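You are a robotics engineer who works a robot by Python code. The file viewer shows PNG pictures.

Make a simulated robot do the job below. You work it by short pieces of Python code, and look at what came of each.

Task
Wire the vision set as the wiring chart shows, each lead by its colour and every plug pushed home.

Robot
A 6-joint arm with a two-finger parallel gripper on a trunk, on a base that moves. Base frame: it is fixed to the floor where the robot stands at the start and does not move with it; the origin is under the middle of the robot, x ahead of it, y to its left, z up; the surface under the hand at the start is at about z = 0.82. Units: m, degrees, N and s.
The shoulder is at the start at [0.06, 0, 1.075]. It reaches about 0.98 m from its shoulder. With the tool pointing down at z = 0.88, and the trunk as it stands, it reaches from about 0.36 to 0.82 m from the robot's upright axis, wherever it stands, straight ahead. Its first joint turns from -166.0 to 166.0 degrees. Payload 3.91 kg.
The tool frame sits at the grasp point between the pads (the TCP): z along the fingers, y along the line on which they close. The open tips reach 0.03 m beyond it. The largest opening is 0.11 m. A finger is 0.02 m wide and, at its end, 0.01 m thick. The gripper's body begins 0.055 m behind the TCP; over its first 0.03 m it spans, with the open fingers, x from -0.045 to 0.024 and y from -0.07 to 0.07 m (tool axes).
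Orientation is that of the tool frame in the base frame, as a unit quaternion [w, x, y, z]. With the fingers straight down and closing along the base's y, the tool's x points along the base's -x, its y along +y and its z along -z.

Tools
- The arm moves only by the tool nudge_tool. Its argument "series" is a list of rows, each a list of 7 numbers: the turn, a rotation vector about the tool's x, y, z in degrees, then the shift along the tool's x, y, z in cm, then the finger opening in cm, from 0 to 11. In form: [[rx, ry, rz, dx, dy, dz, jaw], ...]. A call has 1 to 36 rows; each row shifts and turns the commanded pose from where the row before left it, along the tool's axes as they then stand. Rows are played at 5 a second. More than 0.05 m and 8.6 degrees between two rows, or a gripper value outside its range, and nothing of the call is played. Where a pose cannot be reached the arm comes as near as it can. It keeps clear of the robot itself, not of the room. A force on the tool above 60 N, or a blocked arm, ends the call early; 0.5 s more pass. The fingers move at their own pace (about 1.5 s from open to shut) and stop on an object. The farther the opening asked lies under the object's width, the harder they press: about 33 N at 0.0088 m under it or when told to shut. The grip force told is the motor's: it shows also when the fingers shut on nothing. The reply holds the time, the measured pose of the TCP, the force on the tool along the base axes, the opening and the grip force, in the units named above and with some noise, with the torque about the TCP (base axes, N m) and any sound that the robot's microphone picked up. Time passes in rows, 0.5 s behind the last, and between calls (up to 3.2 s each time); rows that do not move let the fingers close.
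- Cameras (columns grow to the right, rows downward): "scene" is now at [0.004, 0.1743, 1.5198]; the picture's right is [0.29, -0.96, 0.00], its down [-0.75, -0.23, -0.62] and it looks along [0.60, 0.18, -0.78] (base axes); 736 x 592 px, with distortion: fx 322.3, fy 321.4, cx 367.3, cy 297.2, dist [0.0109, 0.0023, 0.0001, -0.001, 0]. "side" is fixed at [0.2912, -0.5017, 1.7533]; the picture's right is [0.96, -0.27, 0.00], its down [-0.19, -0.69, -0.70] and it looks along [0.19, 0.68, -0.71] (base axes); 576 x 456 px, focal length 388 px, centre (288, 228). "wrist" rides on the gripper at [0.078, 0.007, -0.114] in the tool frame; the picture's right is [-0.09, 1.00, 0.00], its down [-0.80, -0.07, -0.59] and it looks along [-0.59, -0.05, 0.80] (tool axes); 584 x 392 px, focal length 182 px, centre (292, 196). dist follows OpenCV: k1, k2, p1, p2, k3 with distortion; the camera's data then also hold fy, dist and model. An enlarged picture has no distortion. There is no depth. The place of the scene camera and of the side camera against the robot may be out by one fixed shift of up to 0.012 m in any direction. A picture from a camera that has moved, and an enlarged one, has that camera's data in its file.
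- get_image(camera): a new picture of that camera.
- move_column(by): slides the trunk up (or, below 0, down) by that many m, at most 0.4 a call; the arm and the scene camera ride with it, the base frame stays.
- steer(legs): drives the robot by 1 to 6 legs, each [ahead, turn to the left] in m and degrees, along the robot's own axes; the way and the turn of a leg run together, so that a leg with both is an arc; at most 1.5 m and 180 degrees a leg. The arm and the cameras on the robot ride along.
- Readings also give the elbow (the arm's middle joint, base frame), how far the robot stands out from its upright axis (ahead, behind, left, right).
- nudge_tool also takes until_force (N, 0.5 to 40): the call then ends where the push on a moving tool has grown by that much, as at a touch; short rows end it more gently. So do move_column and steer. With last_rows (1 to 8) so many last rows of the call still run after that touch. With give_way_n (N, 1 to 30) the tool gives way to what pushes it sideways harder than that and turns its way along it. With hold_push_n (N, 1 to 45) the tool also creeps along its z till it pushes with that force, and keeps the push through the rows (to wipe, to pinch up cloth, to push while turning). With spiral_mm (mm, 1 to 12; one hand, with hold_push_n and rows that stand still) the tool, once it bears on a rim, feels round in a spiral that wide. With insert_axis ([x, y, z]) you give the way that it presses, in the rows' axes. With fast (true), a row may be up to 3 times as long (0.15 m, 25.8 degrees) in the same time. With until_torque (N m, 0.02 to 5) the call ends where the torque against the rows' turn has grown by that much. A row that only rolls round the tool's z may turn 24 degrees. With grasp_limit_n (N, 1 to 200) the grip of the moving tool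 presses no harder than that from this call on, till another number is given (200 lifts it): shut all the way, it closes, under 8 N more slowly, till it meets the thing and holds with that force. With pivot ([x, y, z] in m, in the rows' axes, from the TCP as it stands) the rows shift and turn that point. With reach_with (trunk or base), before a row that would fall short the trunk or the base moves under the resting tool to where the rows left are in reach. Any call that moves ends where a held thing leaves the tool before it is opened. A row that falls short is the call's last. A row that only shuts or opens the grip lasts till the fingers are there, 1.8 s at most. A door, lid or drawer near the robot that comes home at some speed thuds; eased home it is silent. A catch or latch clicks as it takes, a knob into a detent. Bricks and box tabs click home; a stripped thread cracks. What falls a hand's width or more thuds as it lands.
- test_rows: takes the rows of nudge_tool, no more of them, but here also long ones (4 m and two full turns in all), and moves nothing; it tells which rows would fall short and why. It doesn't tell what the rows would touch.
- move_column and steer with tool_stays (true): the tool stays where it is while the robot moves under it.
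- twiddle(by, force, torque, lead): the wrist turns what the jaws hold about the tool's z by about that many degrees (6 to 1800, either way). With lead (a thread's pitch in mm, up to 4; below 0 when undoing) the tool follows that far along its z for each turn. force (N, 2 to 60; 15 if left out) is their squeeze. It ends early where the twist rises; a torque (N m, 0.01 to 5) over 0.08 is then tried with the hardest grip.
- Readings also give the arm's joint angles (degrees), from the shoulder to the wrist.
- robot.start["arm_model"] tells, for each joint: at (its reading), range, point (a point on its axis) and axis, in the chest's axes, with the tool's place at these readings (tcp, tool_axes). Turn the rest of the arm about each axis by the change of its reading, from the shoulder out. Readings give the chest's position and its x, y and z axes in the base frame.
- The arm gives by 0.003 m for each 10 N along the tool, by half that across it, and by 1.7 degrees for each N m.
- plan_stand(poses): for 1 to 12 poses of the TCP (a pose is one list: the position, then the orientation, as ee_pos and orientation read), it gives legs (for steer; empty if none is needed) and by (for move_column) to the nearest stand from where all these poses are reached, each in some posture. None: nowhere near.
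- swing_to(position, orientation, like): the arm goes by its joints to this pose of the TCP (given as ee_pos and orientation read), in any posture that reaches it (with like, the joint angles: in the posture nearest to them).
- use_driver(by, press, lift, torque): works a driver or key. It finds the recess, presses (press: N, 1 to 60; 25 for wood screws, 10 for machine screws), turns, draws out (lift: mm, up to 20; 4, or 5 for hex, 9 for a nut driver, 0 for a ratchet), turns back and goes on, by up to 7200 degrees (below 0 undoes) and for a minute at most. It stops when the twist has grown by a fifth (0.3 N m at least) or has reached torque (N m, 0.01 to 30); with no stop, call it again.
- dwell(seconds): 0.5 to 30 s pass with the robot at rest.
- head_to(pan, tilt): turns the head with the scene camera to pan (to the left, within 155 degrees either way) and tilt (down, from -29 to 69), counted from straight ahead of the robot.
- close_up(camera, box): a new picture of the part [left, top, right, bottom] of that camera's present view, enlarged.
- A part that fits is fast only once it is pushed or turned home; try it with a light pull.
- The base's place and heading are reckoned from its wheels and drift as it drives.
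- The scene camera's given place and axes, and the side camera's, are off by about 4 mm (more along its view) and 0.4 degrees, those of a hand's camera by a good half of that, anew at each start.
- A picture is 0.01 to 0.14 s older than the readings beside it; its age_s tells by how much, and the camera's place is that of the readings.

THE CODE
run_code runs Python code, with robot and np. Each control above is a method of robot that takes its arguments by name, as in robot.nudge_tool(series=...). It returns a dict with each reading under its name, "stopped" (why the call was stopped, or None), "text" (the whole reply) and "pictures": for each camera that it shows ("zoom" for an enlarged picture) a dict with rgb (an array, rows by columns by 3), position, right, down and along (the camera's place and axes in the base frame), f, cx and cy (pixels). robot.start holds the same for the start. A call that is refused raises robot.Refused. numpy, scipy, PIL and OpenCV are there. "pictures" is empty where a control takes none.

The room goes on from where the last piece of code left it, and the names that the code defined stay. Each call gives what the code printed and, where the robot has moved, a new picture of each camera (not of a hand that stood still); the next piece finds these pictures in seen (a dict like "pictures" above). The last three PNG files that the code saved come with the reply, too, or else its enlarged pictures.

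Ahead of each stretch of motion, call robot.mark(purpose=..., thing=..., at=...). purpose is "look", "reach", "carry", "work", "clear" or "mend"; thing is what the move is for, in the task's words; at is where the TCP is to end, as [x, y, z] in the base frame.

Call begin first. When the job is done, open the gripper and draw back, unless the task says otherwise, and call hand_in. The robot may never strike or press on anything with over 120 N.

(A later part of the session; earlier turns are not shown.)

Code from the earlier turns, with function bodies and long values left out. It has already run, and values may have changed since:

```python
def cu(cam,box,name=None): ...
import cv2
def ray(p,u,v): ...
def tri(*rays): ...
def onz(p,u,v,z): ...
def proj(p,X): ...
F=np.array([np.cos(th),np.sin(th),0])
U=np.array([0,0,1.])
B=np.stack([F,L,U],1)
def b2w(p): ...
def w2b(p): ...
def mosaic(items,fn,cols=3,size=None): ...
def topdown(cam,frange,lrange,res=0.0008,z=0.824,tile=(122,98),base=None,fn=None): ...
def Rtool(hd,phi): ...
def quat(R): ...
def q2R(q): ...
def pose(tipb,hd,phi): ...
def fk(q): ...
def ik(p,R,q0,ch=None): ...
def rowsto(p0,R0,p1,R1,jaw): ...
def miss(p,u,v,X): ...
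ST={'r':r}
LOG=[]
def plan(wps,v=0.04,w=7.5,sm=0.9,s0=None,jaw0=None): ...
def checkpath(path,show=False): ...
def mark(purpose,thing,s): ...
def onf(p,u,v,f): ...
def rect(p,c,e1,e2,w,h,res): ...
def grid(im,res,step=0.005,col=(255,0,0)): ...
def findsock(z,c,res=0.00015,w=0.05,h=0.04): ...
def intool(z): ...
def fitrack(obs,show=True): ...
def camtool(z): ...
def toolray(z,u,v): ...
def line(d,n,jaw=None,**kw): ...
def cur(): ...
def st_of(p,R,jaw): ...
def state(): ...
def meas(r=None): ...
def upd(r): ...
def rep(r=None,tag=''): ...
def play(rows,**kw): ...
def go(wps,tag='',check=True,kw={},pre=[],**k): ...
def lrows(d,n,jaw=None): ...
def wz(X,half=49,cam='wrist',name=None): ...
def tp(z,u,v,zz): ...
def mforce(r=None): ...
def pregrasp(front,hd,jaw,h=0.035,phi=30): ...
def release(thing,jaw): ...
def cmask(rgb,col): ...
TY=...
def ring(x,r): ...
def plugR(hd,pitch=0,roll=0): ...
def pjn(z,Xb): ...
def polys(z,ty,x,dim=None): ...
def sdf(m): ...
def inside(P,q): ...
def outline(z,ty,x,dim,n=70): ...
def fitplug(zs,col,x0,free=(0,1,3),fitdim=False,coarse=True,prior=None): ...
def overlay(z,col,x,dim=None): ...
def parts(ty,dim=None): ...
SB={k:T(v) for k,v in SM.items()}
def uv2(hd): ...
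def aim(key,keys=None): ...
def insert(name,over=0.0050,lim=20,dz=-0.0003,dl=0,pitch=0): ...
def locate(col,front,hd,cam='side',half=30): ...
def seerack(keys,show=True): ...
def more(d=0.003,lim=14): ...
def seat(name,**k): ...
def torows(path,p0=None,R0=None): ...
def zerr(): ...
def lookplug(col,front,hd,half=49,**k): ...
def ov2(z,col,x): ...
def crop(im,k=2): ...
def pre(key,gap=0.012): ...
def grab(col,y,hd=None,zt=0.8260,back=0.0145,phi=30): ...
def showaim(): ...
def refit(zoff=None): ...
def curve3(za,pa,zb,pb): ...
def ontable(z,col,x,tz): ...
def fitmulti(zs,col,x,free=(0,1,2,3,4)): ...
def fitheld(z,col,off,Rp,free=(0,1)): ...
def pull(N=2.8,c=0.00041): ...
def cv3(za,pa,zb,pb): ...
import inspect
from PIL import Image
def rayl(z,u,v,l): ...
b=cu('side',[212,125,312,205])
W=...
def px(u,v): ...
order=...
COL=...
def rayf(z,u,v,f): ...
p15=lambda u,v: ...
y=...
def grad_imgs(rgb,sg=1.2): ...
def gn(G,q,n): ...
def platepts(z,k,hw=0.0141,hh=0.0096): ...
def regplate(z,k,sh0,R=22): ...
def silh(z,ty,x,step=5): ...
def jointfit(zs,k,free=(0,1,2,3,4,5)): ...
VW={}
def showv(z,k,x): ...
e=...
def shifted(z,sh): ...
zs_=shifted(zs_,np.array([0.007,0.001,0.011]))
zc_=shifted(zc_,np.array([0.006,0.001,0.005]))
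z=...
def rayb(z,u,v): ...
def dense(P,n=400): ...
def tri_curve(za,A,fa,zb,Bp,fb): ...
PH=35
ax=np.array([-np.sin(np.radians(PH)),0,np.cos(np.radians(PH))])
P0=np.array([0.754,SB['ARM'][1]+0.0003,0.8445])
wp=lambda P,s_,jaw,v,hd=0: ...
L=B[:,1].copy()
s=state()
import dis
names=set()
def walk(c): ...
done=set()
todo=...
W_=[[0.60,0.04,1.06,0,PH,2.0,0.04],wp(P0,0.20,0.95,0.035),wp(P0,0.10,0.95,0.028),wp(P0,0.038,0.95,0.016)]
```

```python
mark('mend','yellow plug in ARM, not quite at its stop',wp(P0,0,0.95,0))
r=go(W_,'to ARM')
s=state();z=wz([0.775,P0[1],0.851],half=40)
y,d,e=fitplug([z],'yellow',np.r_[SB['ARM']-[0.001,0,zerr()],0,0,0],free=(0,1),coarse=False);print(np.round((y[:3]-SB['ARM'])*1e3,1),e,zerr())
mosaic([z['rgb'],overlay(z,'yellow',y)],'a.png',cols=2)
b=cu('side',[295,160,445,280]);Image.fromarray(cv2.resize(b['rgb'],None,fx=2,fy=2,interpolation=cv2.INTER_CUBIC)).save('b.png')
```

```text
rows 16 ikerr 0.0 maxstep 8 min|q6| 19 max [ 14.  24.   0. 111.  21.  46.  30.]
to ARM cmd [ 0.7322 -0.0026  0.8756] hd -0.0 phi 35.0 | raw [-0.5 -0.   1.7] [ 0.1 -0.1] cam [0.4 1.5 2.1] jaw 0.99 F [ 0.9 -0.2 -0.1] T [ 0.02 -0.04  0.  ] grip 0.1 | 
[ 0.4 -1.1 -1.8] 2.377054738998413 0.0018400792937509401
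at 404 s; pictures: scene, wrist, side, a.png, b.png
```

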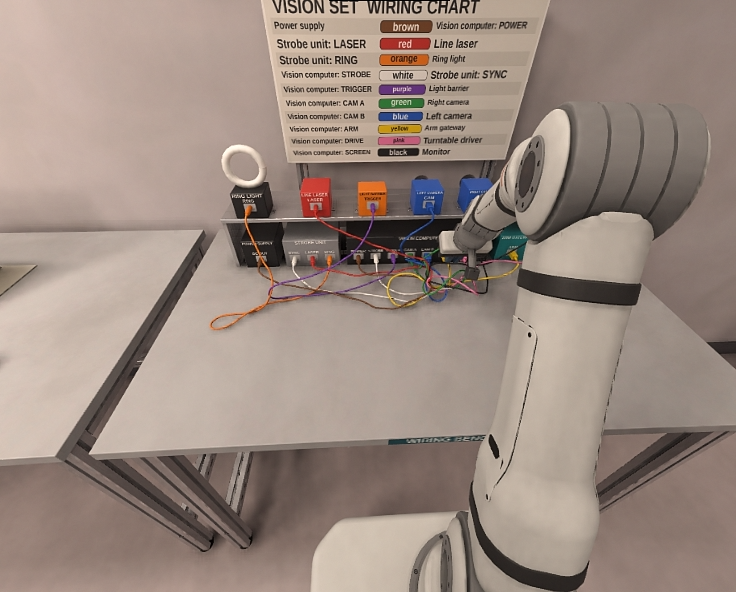

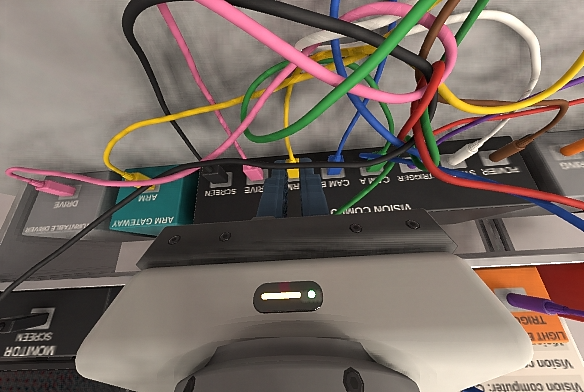

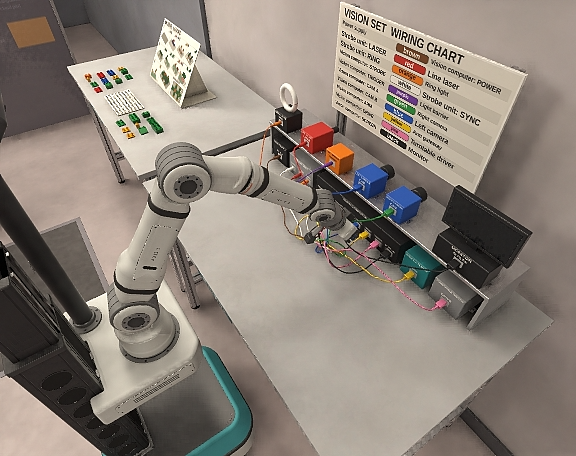

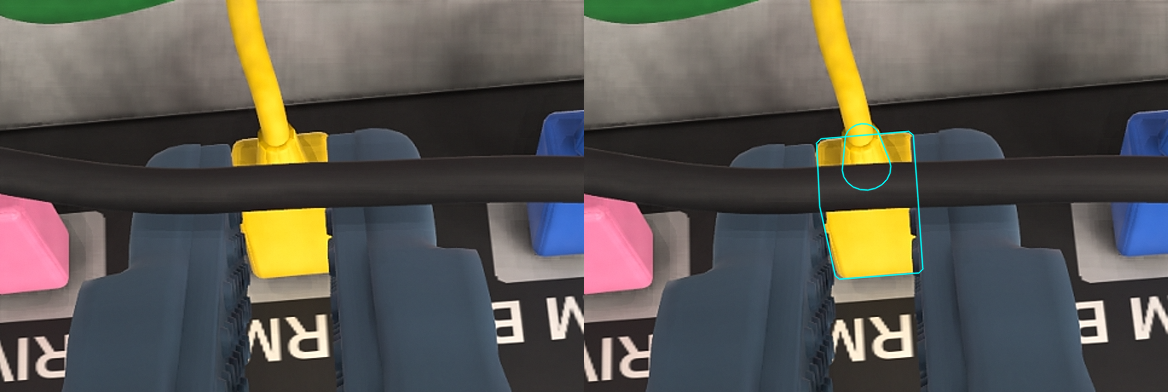

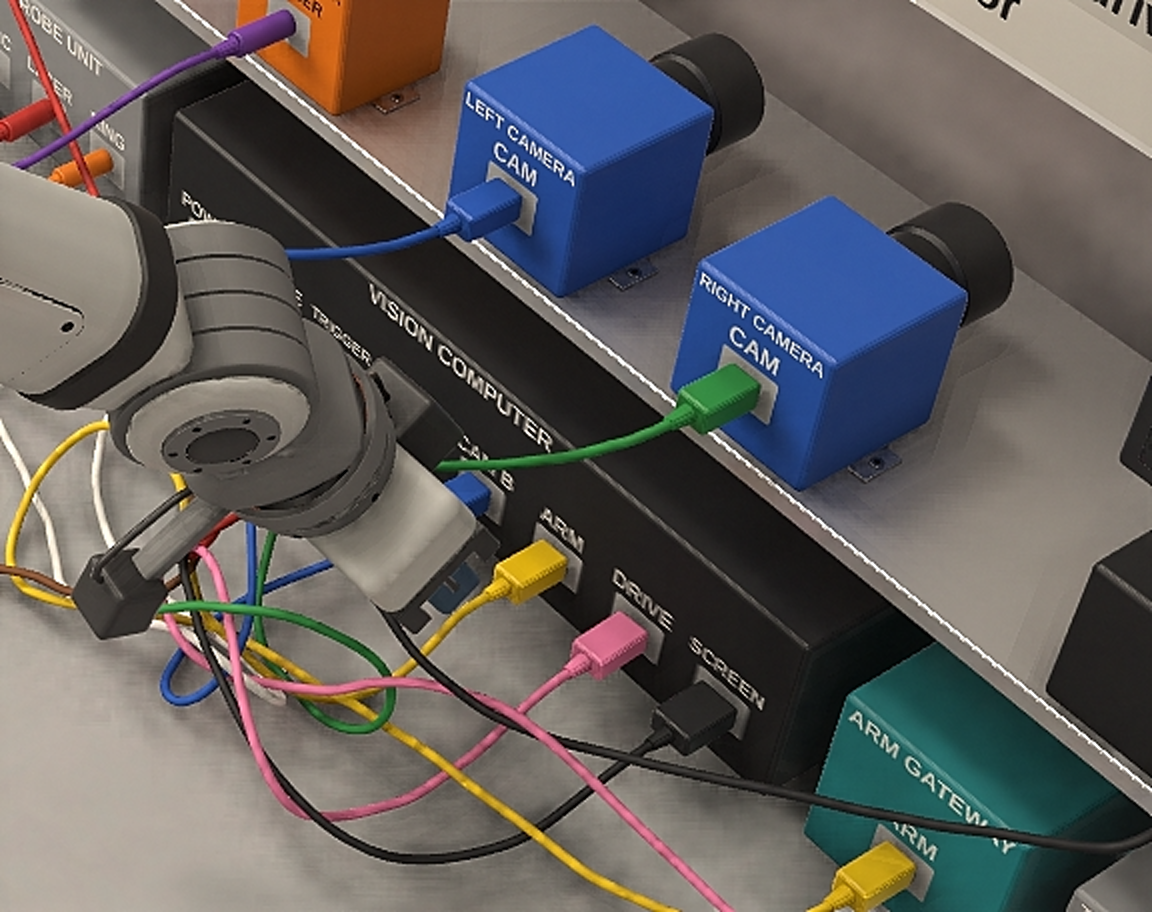

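```python
def press(name,l,ft=0.756,hd=0,lim=16,way=0.015):
    P=np.array([ft,l,0.8445-0.0012]);mark('work',name,[P[0]+0.006,P[1],P[2],hd,PH])
    rows=torows(plan([[*(P+ax*0.02+[-0.001,0,0]),hd,PH,0.95,0.005],[*(P+[-0.003,0,0.001]),hd,PH,0.95,0.005],[*P,hd,PH,0.95,0.0025]],sm=0.35))
    d=Rtool(hd,PH).T@b2w(uv2(hd))*100;rows+=[[0,0,0,*[float(x) for x in d*0.0012],0.95]]*int(round(way/0.0012))
    print(len(rows));r=play(rows,until_force=lim);rep(tag='press');print(meas()[:3],r['stopped'])
def gapof(k,cams=('side',)):
    zs=[regplate(wz(SB[k]+np.array([-0.004,0,0.011]),half=14,cam='side'),k,np.array([0.007,0.001,0.011]))]
    x,e=jointfit(zs,k,free=(0,3));print('side only %-8s'%k,np.round((x[:3]-SB[k])*1e3,2),np.round(x[3:],1),round(e,2));return showv(zs[0],k,x)
press('press the yellow plug in ARM to its stop',-0.0043)
z=wz([0.775,-0.004,0.851],half=40);im=gapof('ARM')
mosaic([z['rgb'],im],'a.png',cols=2)
b=cu('side',[295,160,445,280]);Image.fromarray(cv2.resize(b['rgb'],None,fx=2,fy=2,interpolation=cv2.INTER_CUBIC)).save('b.png')
```

```text
22
press cmd [ 0.7631 -0.0043  0.8433] hd -0.0 phi 35.0 | raw [-0.6 -1.3  0.1] [-0.  -0.4] cam [ 1.  -0.2  1.1] jaw 0.99 F [-4.6  0.6  0.2] T [ 0.    0.04 -0.01] grip 0.0 | stopped in row 22: the force on the tool changed by as much as was asked
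[ 0.7625 -0.0056  0.8434] stopped in row 22: the force on the tool changed by as much as was asked; the commanded pose now lies on the row's line, as far along as the tool got
side only ARM      [-0.54  0.    0.  ] [-0.9  0.   0. ] 0.04
at 409 s; pictures: scene, wrist, side, a.png, b.png
```

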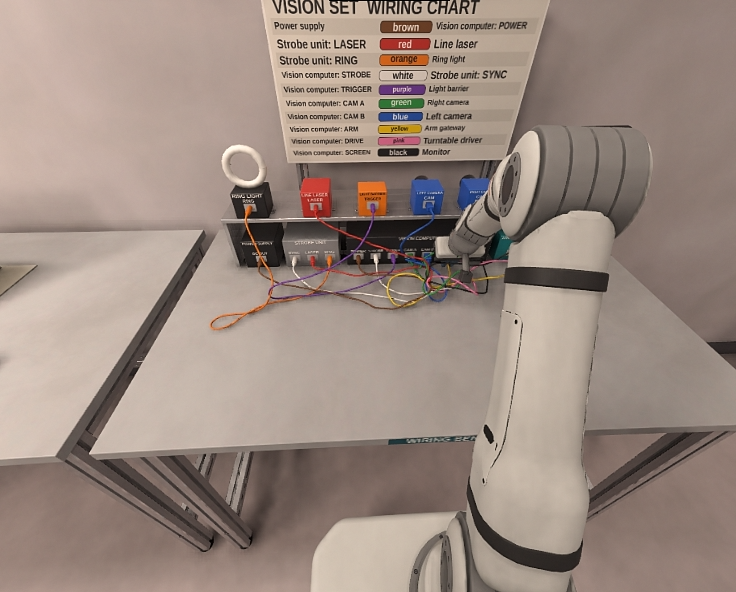

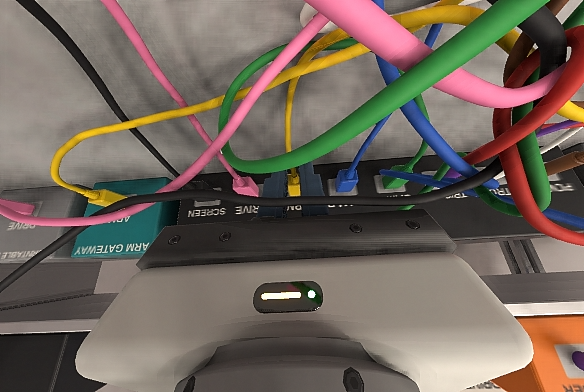

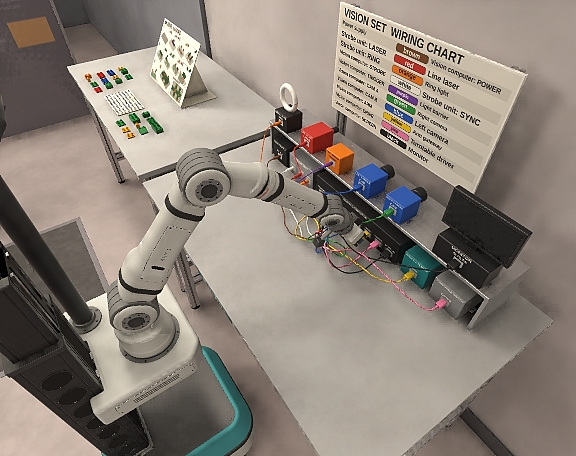

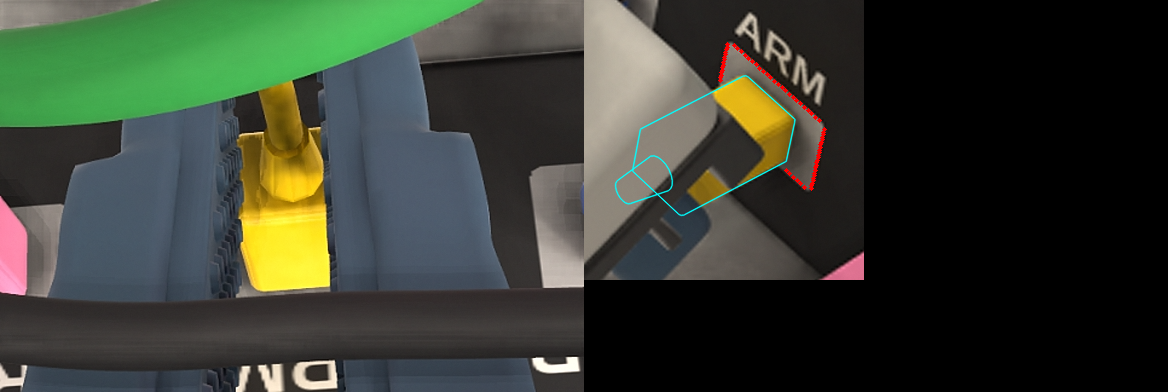

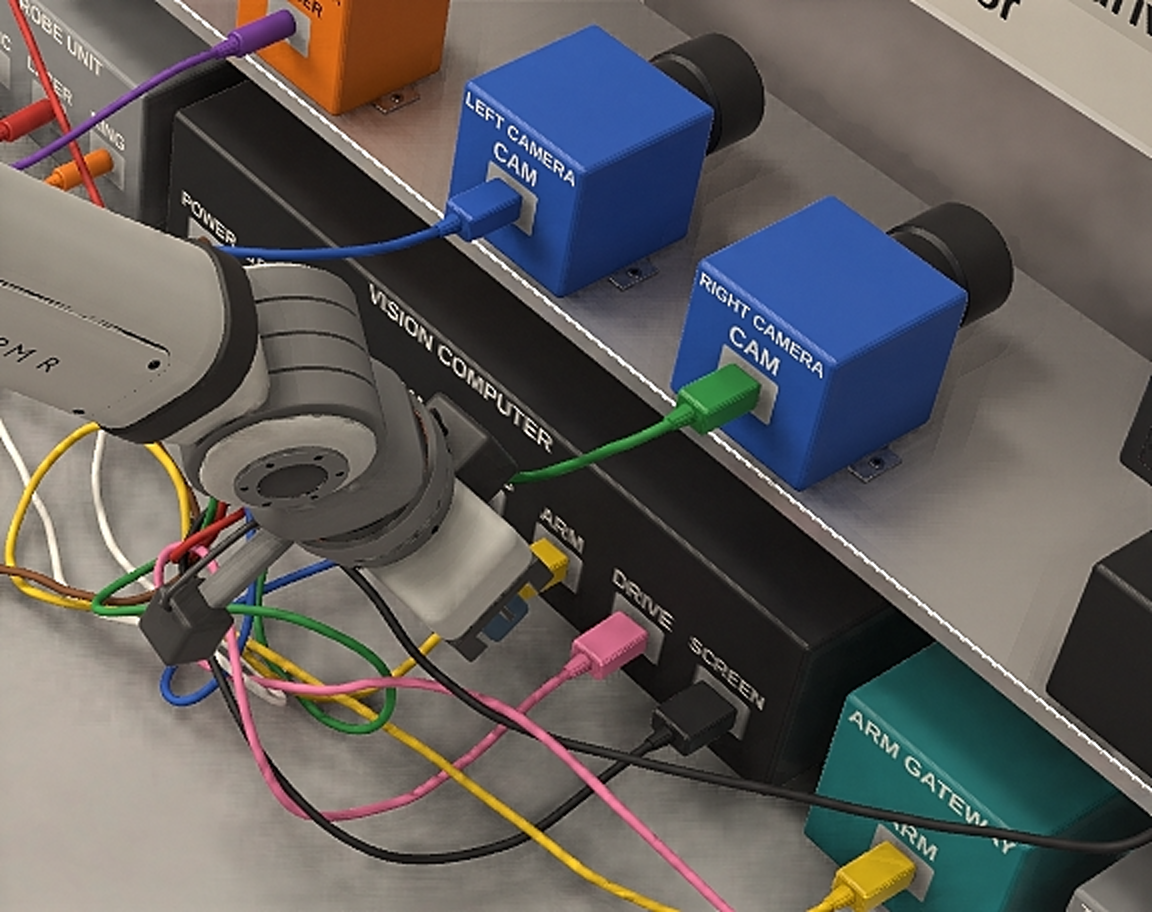

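```python
s=state();P1=np.array([0.754,SB['DRIVE'][1]-0.0025,0.8445]);Pa=np.array([0.757,s[1],0.8445])
mark('mend','pink plug in DRIVE, not quite at its stop',wp(P1,0,0.95,0))
r=go([[0.758,s[1],s[2]+0.002,0,PH,0.95,0.008],wp(Pa,0.034,0.95,0.012),wp(P1,0.033,0.95,0.018)],'to DRIVE',sm=0.5)
s=state();z=wz([0.775,P1[1],0.851],half=40)
y,d,e=fitplug([z],'pink',np.r_[SB['DRIVE']-[0.001,0,zerr()],3,0,0],free=(0,1,3),coarse=False);print(np.round((y[:3]-SB['DRIVE'])*1e3,1),y[3],e,zerr())
print('rear centre',y[:3]-uv2(y[3])*0.028,'boot end',y[:3]-uv2(y[3])*0.038)
mosaic([z['rgb'],overlay(z,'pink',y),gapof('ARM')],'a.png',cols=3)
b=cu('side',[295,160,445,280]);Image.fromarray(cv2.resize(b['rgb'],None,fx=2,fy=2,interpolation=cv2.INTER_CUBIC)).save('b.png')
```

```text
rows 8 ikerr 0.0 maxstep 4 min|q6| 17 max [ 18.  30.   0. 103.  28.  21.  41.]
to DRIVE cmd [ 0.7351 -0.0533  0.8715] hd -0.0 phi 35.0 | raw [ 0.6  1.3 -0.1] [0.1 0.1] cam [1.3 1.3 1.8] jaw 0.99 F [-0.9  0.3 -0.2] T [ 0.01 -0.03 -0.01] grip 0.0 | 
[-0.1 -6.  -0.7] -0.4029522945259316 6.494480609893799 0.0006855885727874434
rear centre [ 0.7677 -0.0566  0.8503] boot end [ 0.7577 -0.0566  0.8503]
side only ARM      [-0.52  0.    0.  ] [-1.3  0.   0. ] 0.04
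at 411 s; pictures: scene, wrist, side, a.png, b.png
```

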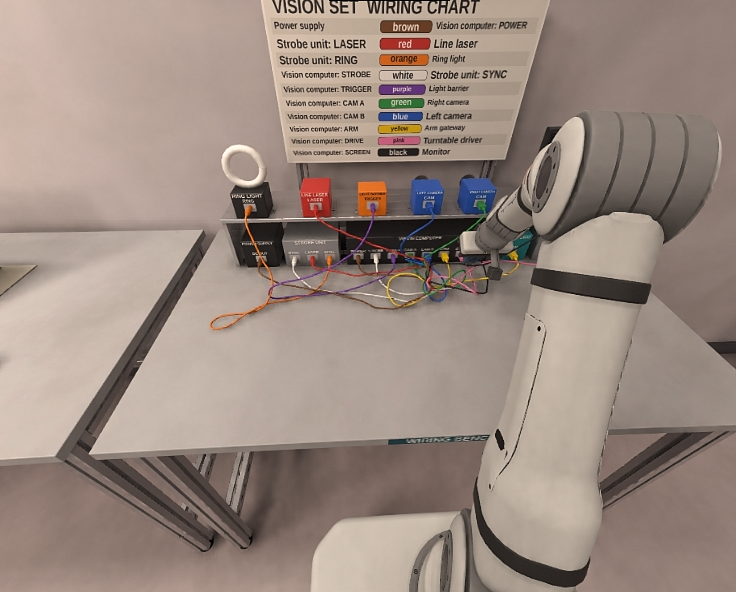

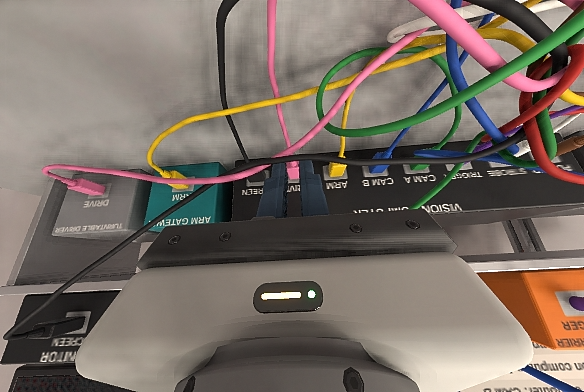

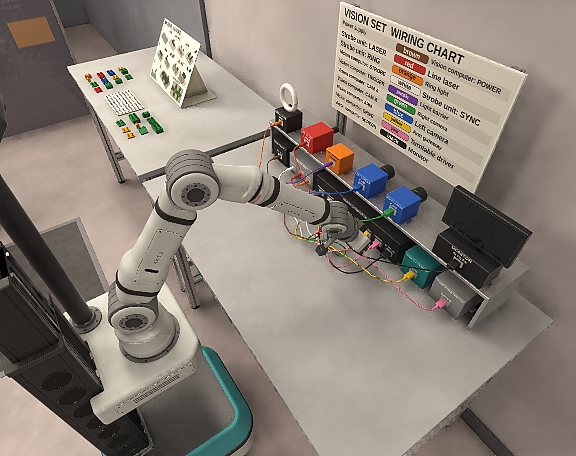

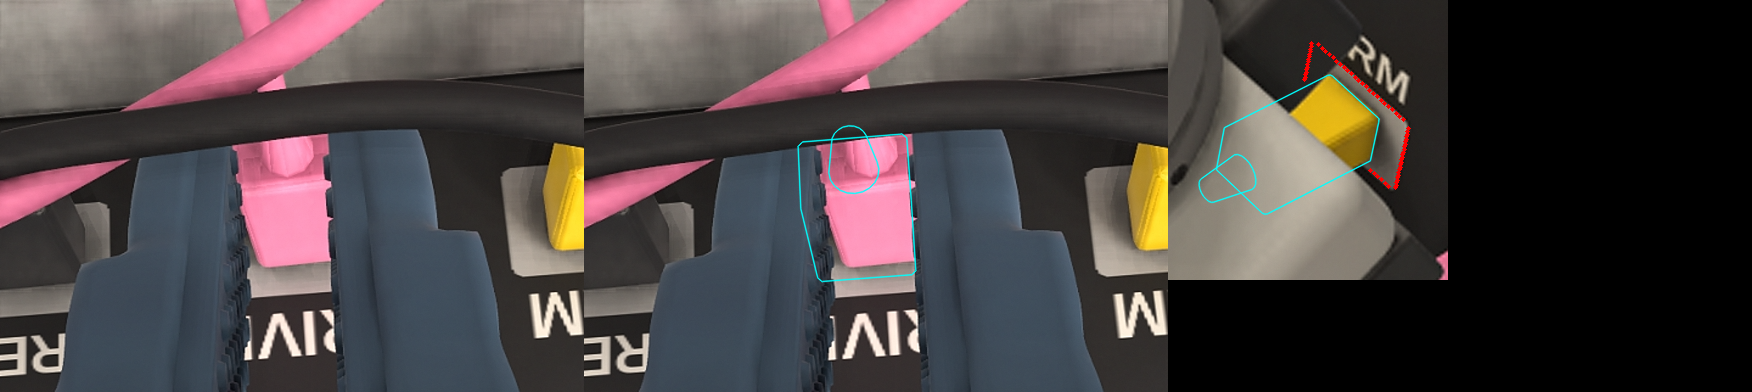

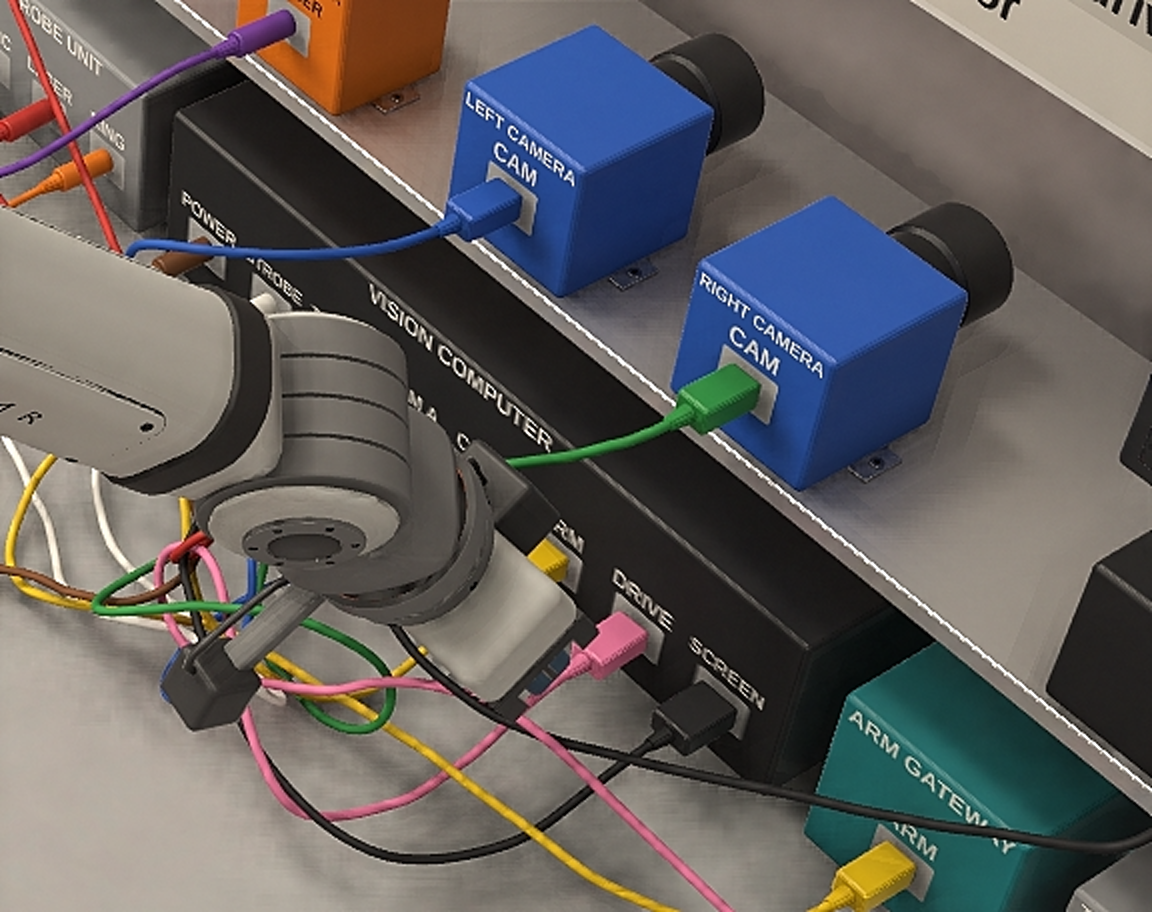

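```python
print(rayf(z,287.5,152,0.7665), rayf(z,268,88,0.750))
```

```text
[ 0.7665 -0.0537  0.848 ] [ 0.75   -0.0553  0.8468]
at 411 s; pictures: none, as the robot has not moved
```

```python
press('press the pink plug in DRIVE to its stop',-0.0540,ft=0.7555,way=0.0168)
z=wz([0.775,-0.053,0.851],half=40);im=gapof('DRIVE')
mosaic([z['rgb'],im],'a.png',cols=2)
b=cu('side',[295,160,445,280]);Image.fromarray(cv2.resize(b['rgb'],None,fx=2,fy=2,interpolation=cv2.INTER_CUBIC)).save('b.png')
```

```text
23
press cmd [ 0.762  -0.054   0.8433] hd -0.0 phi 35.0 | raw [-0.5 -0.6 -0. ] [ 0.3 -0.5] cam [0.6 1.6 1.7] jaw 1.00 F [-4.6  0.8 -0.3] T [0.04 0.1  0.03] grip 0.1 | stopped in row 22: the force on the tool changed by as much as was asked
[ 0.7615 -0.0546  0.8433] stopped in row 22: the force on the tool changed by as much as was asked; the commanded pose now lies on the row's line, as far along as the tool got
side only DRIVE    [-0.82  0.    0.  ] [1.2 0.  0. ] 0.05
at 416 s; pictures: scene, wrist, side, a.png, b.png
```

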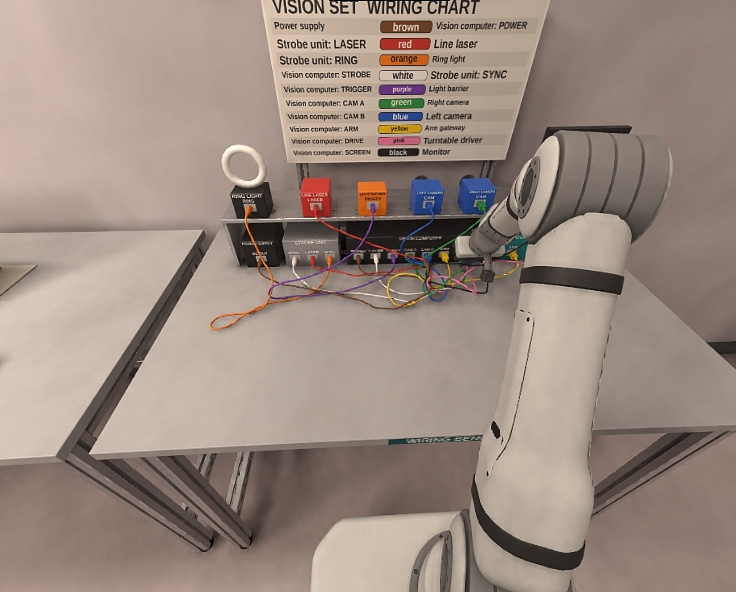

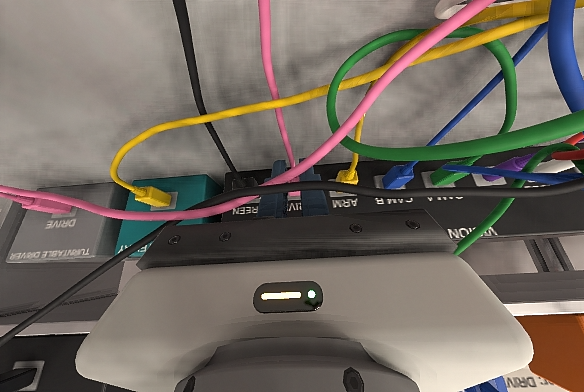

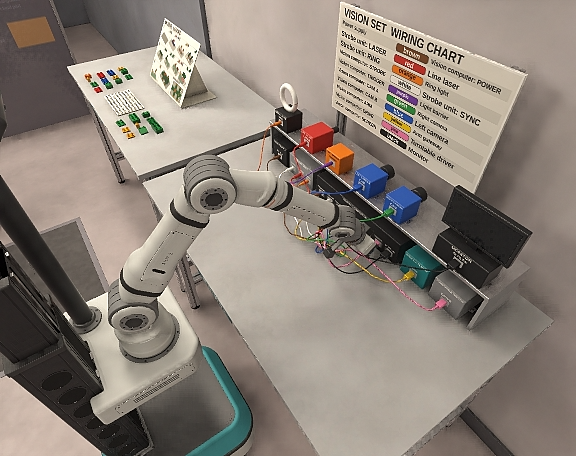

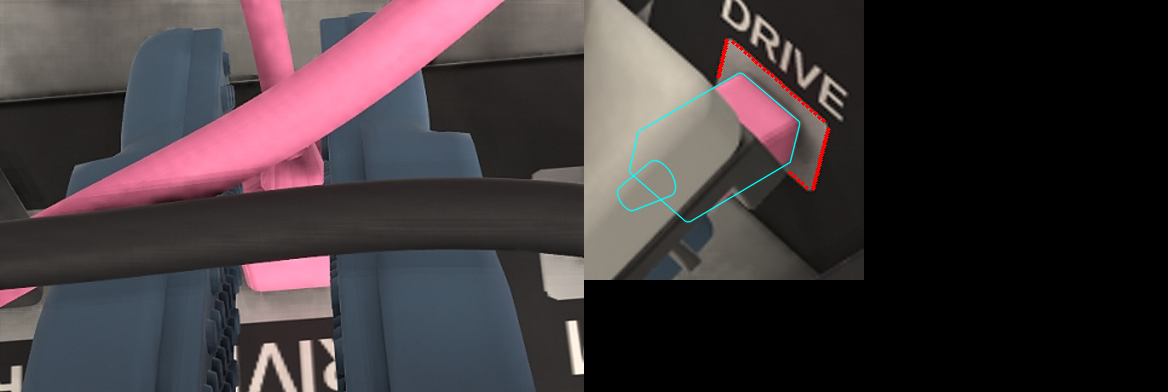

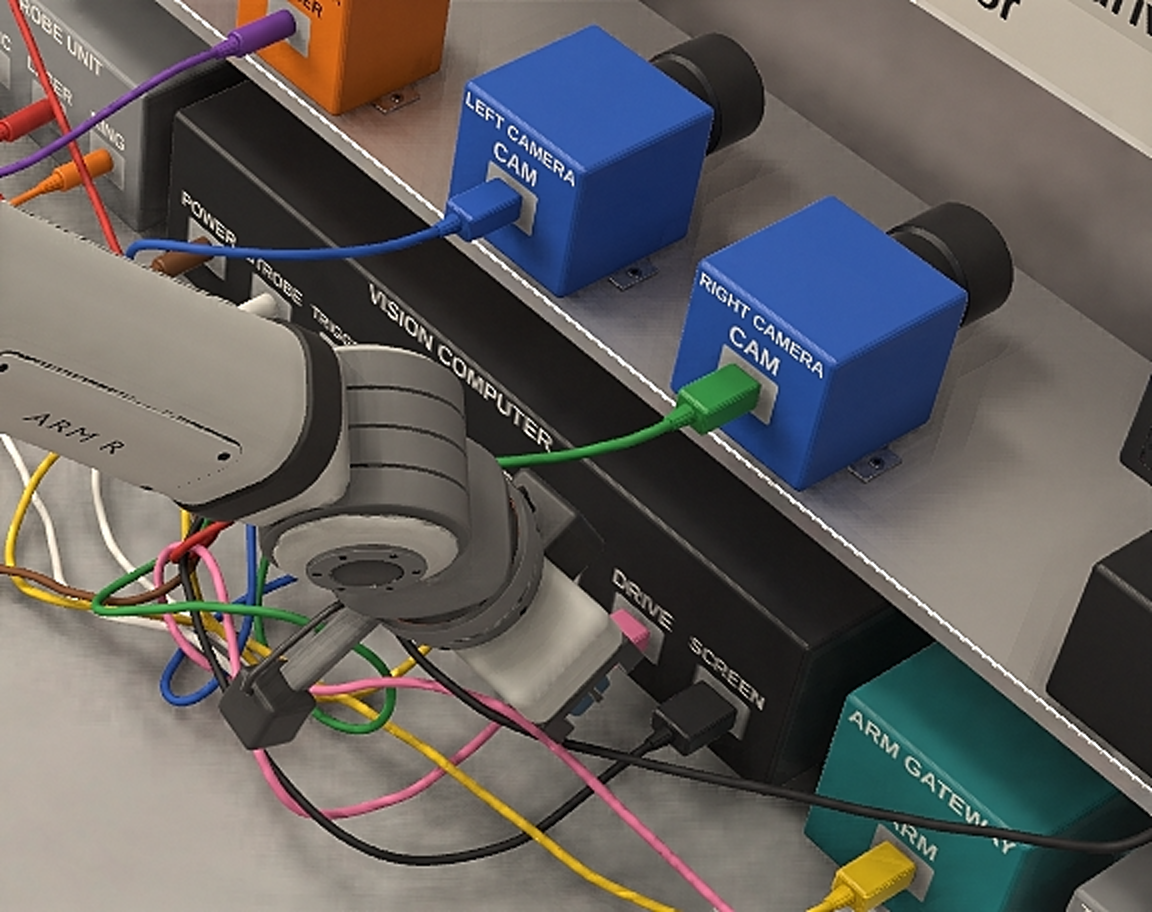

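```python
s=state();Pa=np.array([0.756,s[1],0.8445]);e=[0.57,s[1],1.07,0,PH,5.0]
mark('clear','pink plug',e)
r=go([[0.757,s[1],s[2]+0.002,0,PH,0.95,0.008],wp(Pa,0.04,0.95,0.014),wp(Pa,0.13,0.95,0.028),wp(Pa,0.20,3.0,0.038),e+[0.04]],'clear',sm=0.6)
ims=[];OUT2={}
for k in order:
    zs=[regplate(wz(SB[k]+np.array([-0.004,0,0.011]),half=14,cam='side'),k,np.array([0.007,0.001,0.011]))]
    x,e=jointfit(zs,k,free=(0,3));im=showv(zs[0],k,x);cv2.putText(im,k,(5,270),0,0.7,(0,255,255),2);ims.append(im)
    print('%-8s'%k,TY[COL[k]],'%.2f'%((x[0]-SB[k][0])*1e3),'yaw %.1f'%x[3],'e %.2f'%e,'plate %.1f'%zs[0]['score'])
mosaic(ims,'a.png',cols=5)
b=cu('scene',[205,165,445,335]);Image.fromarray(cv2.resize(b['rgb'],None,fx=2,fy=2,interpolation=cv2.INTER_CUBIC)).save('b.png')
```

```text
rows 13 ikerr 0.0 maxstep 5 min|q6| 20 max [ 25.  31.   0. 109.  29.  45.  41.]
clear cmd [ 0.57  -0.054  1.07 ] hd -0.0 phi 35.0 | raw [ 0.4  0.7 -1. ] [-0.2  0. ] cam [2.  2.5 0. ] jaw 4.99 F [-0.2 -0.3  0.7] T [ 0.03 -0.05  0.01] grip 0.0 | 
RINGL    dc 0.18 yaw -0.8 e 0.06 plate 5.4
LASERL   dc 0.14 yaw 3.1 e 0.05 plate 5.1
BARRIER  jack 0.13 yaw 0.4 e 0.00 plate 5.0
LCAM     rj -0.35 yaw -1.2 e 0.09 plate 5.0
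RCAM     rj -0.10 yaw -0.4 e 0.04 plate 5.0
MON      hdmi -1.19 yaw -1.5 e 0.08 plate 5.4
PSU      dc -0.33 yaw 6.3 e 0.04 plate 3.7
SYNC     jack -1.27 yaw -2.1 e 0.02 plate 2.6
S_LASER  dc -1.14 yaw 9.7 e 0.05 plate 3.3
S_RING   dc -0.19 yaw 2.6 e 0.04 plate 3.5
POWER    dc 0.13 yaw 4.4 e 0.03 plate 3.2
STROBE   jack -0.17 yaw -0.2 e 0.05 plate 5.4
TRIG     jack 0.54 yaw -3.0 e 0.05 plate 5.4
CAMA     rj -0.52 yaw -0.9 e 0.06 plate 5.3
CAMB     rj -0.41 yaw -1.6 e 0.10 plate 4.6
ARM      rj -0.34 yaw -1.1 e 0.10 plate 5.3
DRIVE    usb -0.61 yaw 0.3 e 0.12 plate 5.3
SCREEN   hdmi -0.87 yaw 1.8 e 0.10 plate 5.3
GATE     rj -0.62 yaw -1.6 e 0.09 plate 4.8
TURN     usb -1.00 yaw -0.3 e 0.09 plate 3.5
at 419 s; pictures: scene, wrist, side, a.png, b.png
```

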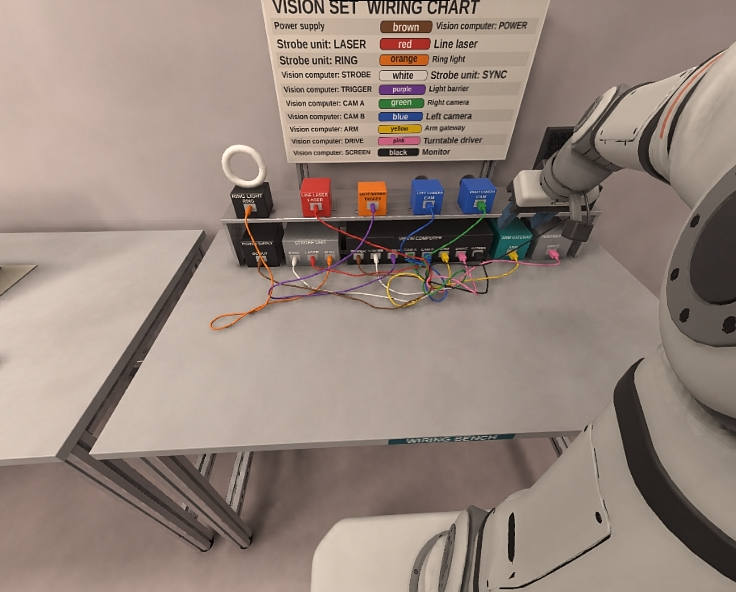

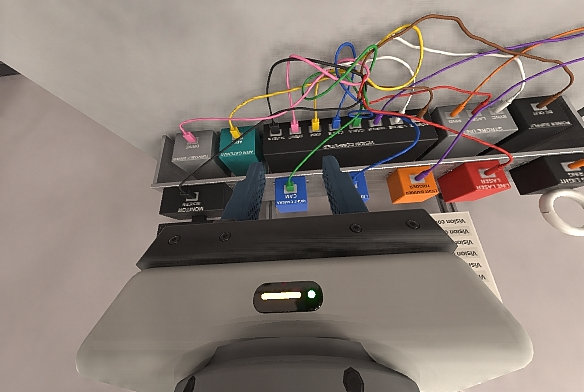

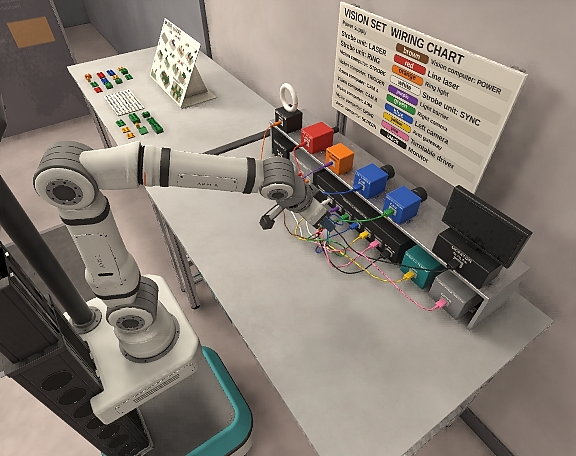

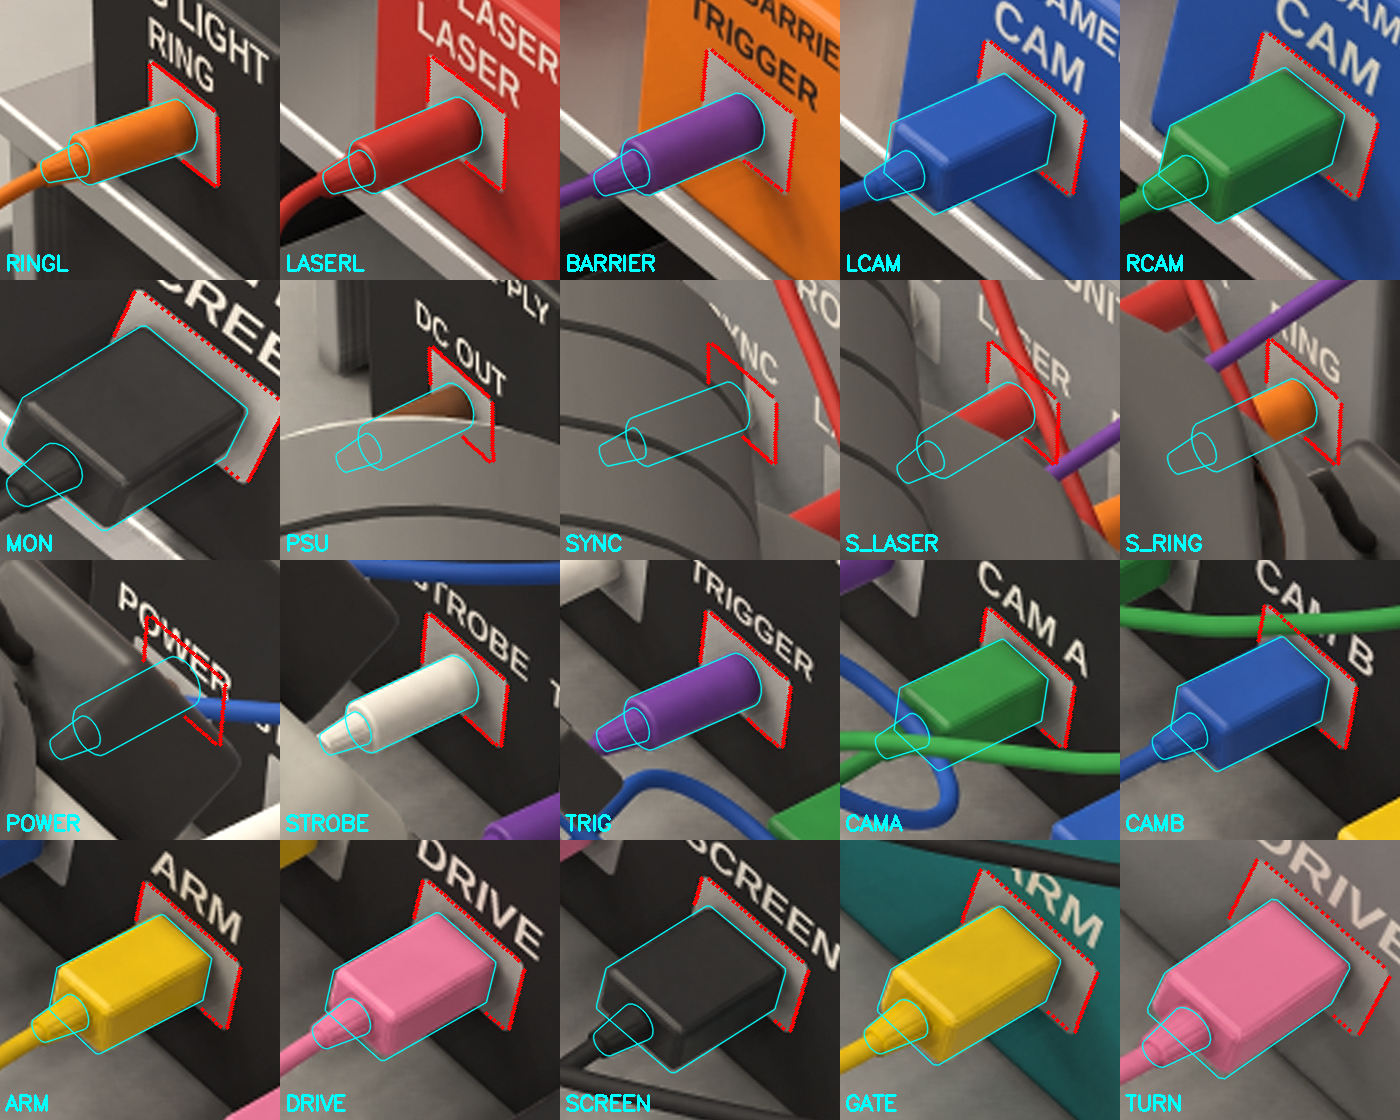

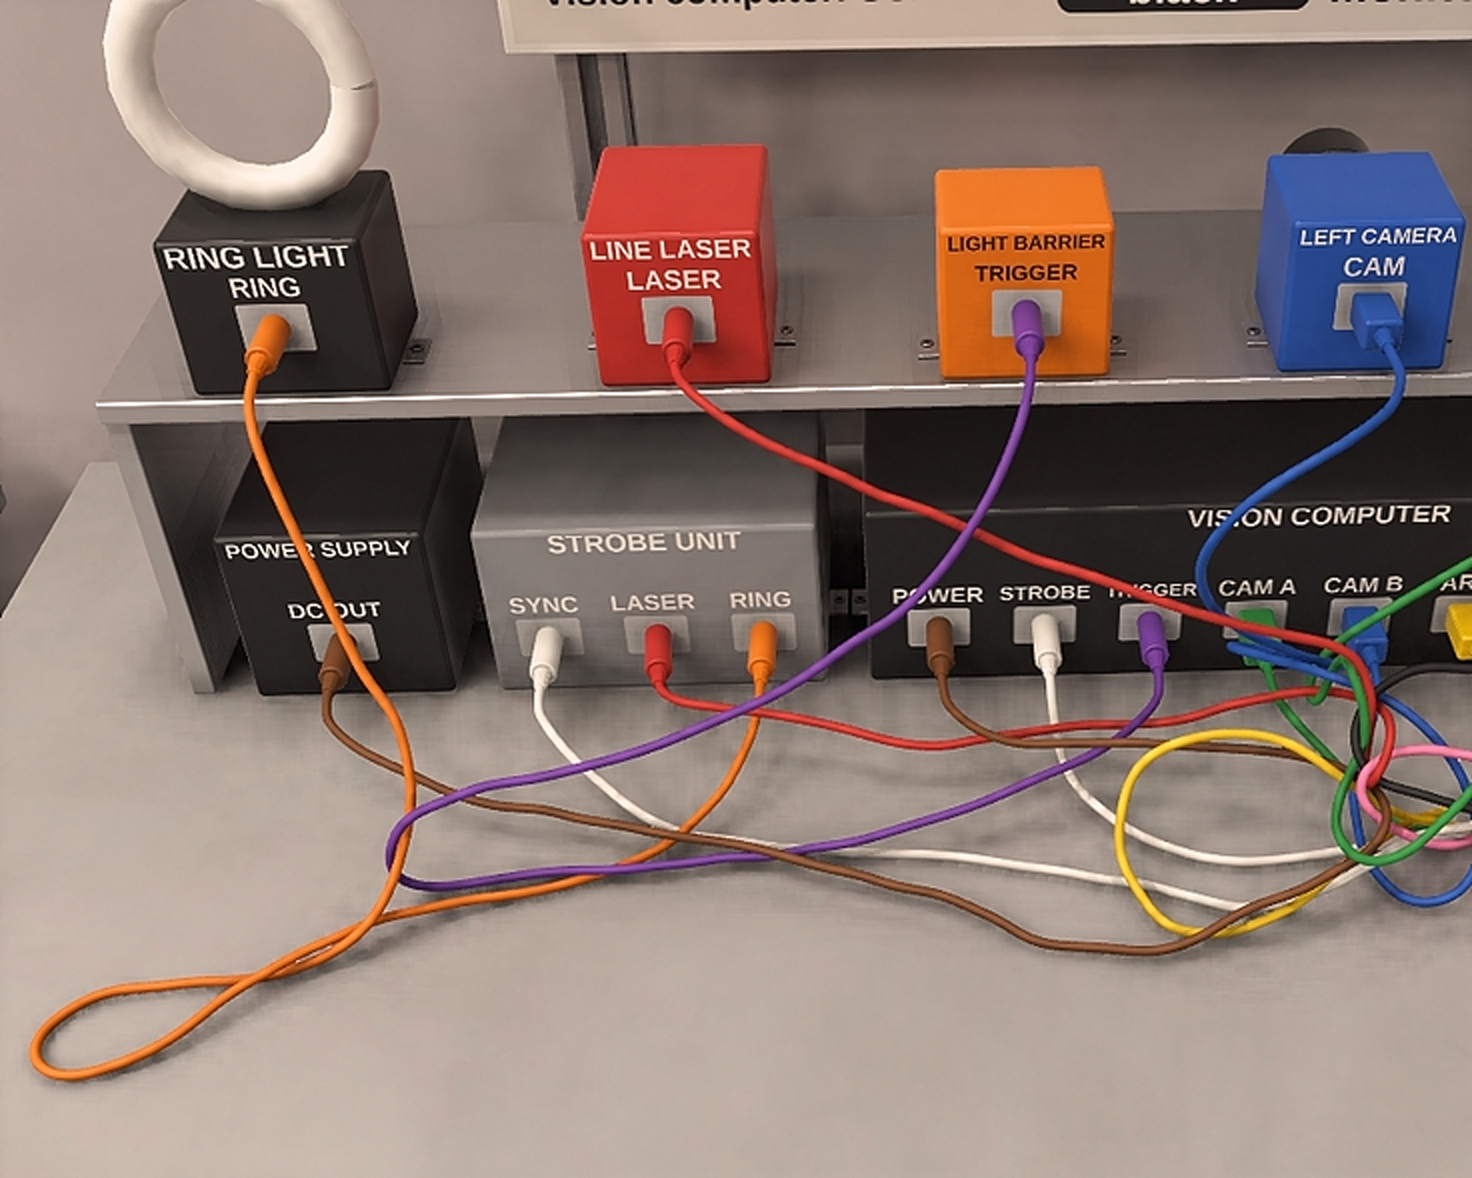

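```python
ims=[]
for k in ['PSU','SYNC','S_LASER','S_RING','POWER']:
    z=regplate(wz(SB[k]+np.array([-0.004,0,0.004]),half=16,cam='scene'),k,np.array([0.006,0.001,0.005]),R=40)
    x0,_=jointfit([VW[k][1]],k,free=(0,3));x1,e=jointfit([z],k,free=(0,3))
    print(k,'before %.2f now %.2f mm, yaw %.1f'%((x0[0]-SB[k][0])*1e3,(x1[0]-SB[k][0])*1e3,x1[3]));ims.append(showv(z,k,x1))
mosaic(ims,'a.png',cols=5)
print([ (r['time_s'],[l for l in r['text'].split('\n') if l.startswith('heard')]) for r in LOG[-10:]])
```

```text
PSU before 0.06 now -0.28 mm, yaw 1.9
SYNC before -0.60 now -0.58 mm, yaw 0.8
S_LASER before -0.55 now -0.54 mm, yaw 6.4
S_RING before -0.79 now -0.81 mm, yaw -0.3
POWER before 0.17 now -0.10 mm, yaw -0.0
[(395.1, ['heard: snap']), (396.2, []), (396.9, []), (398.6, []), (401.0, []), (404.4, []), (409.3, []), (411.3, []), (416.2, []), (419.1, [])]
at 419 s; pictures: a.png
```

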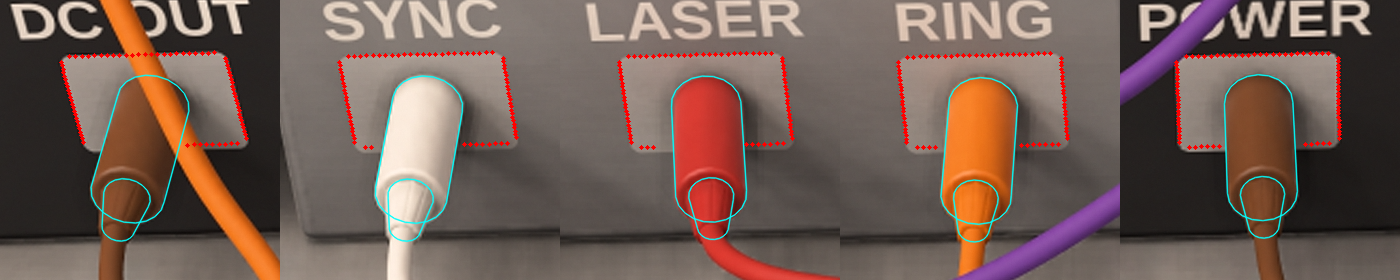

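Request:
hand_in()

```text
Handed in.
```

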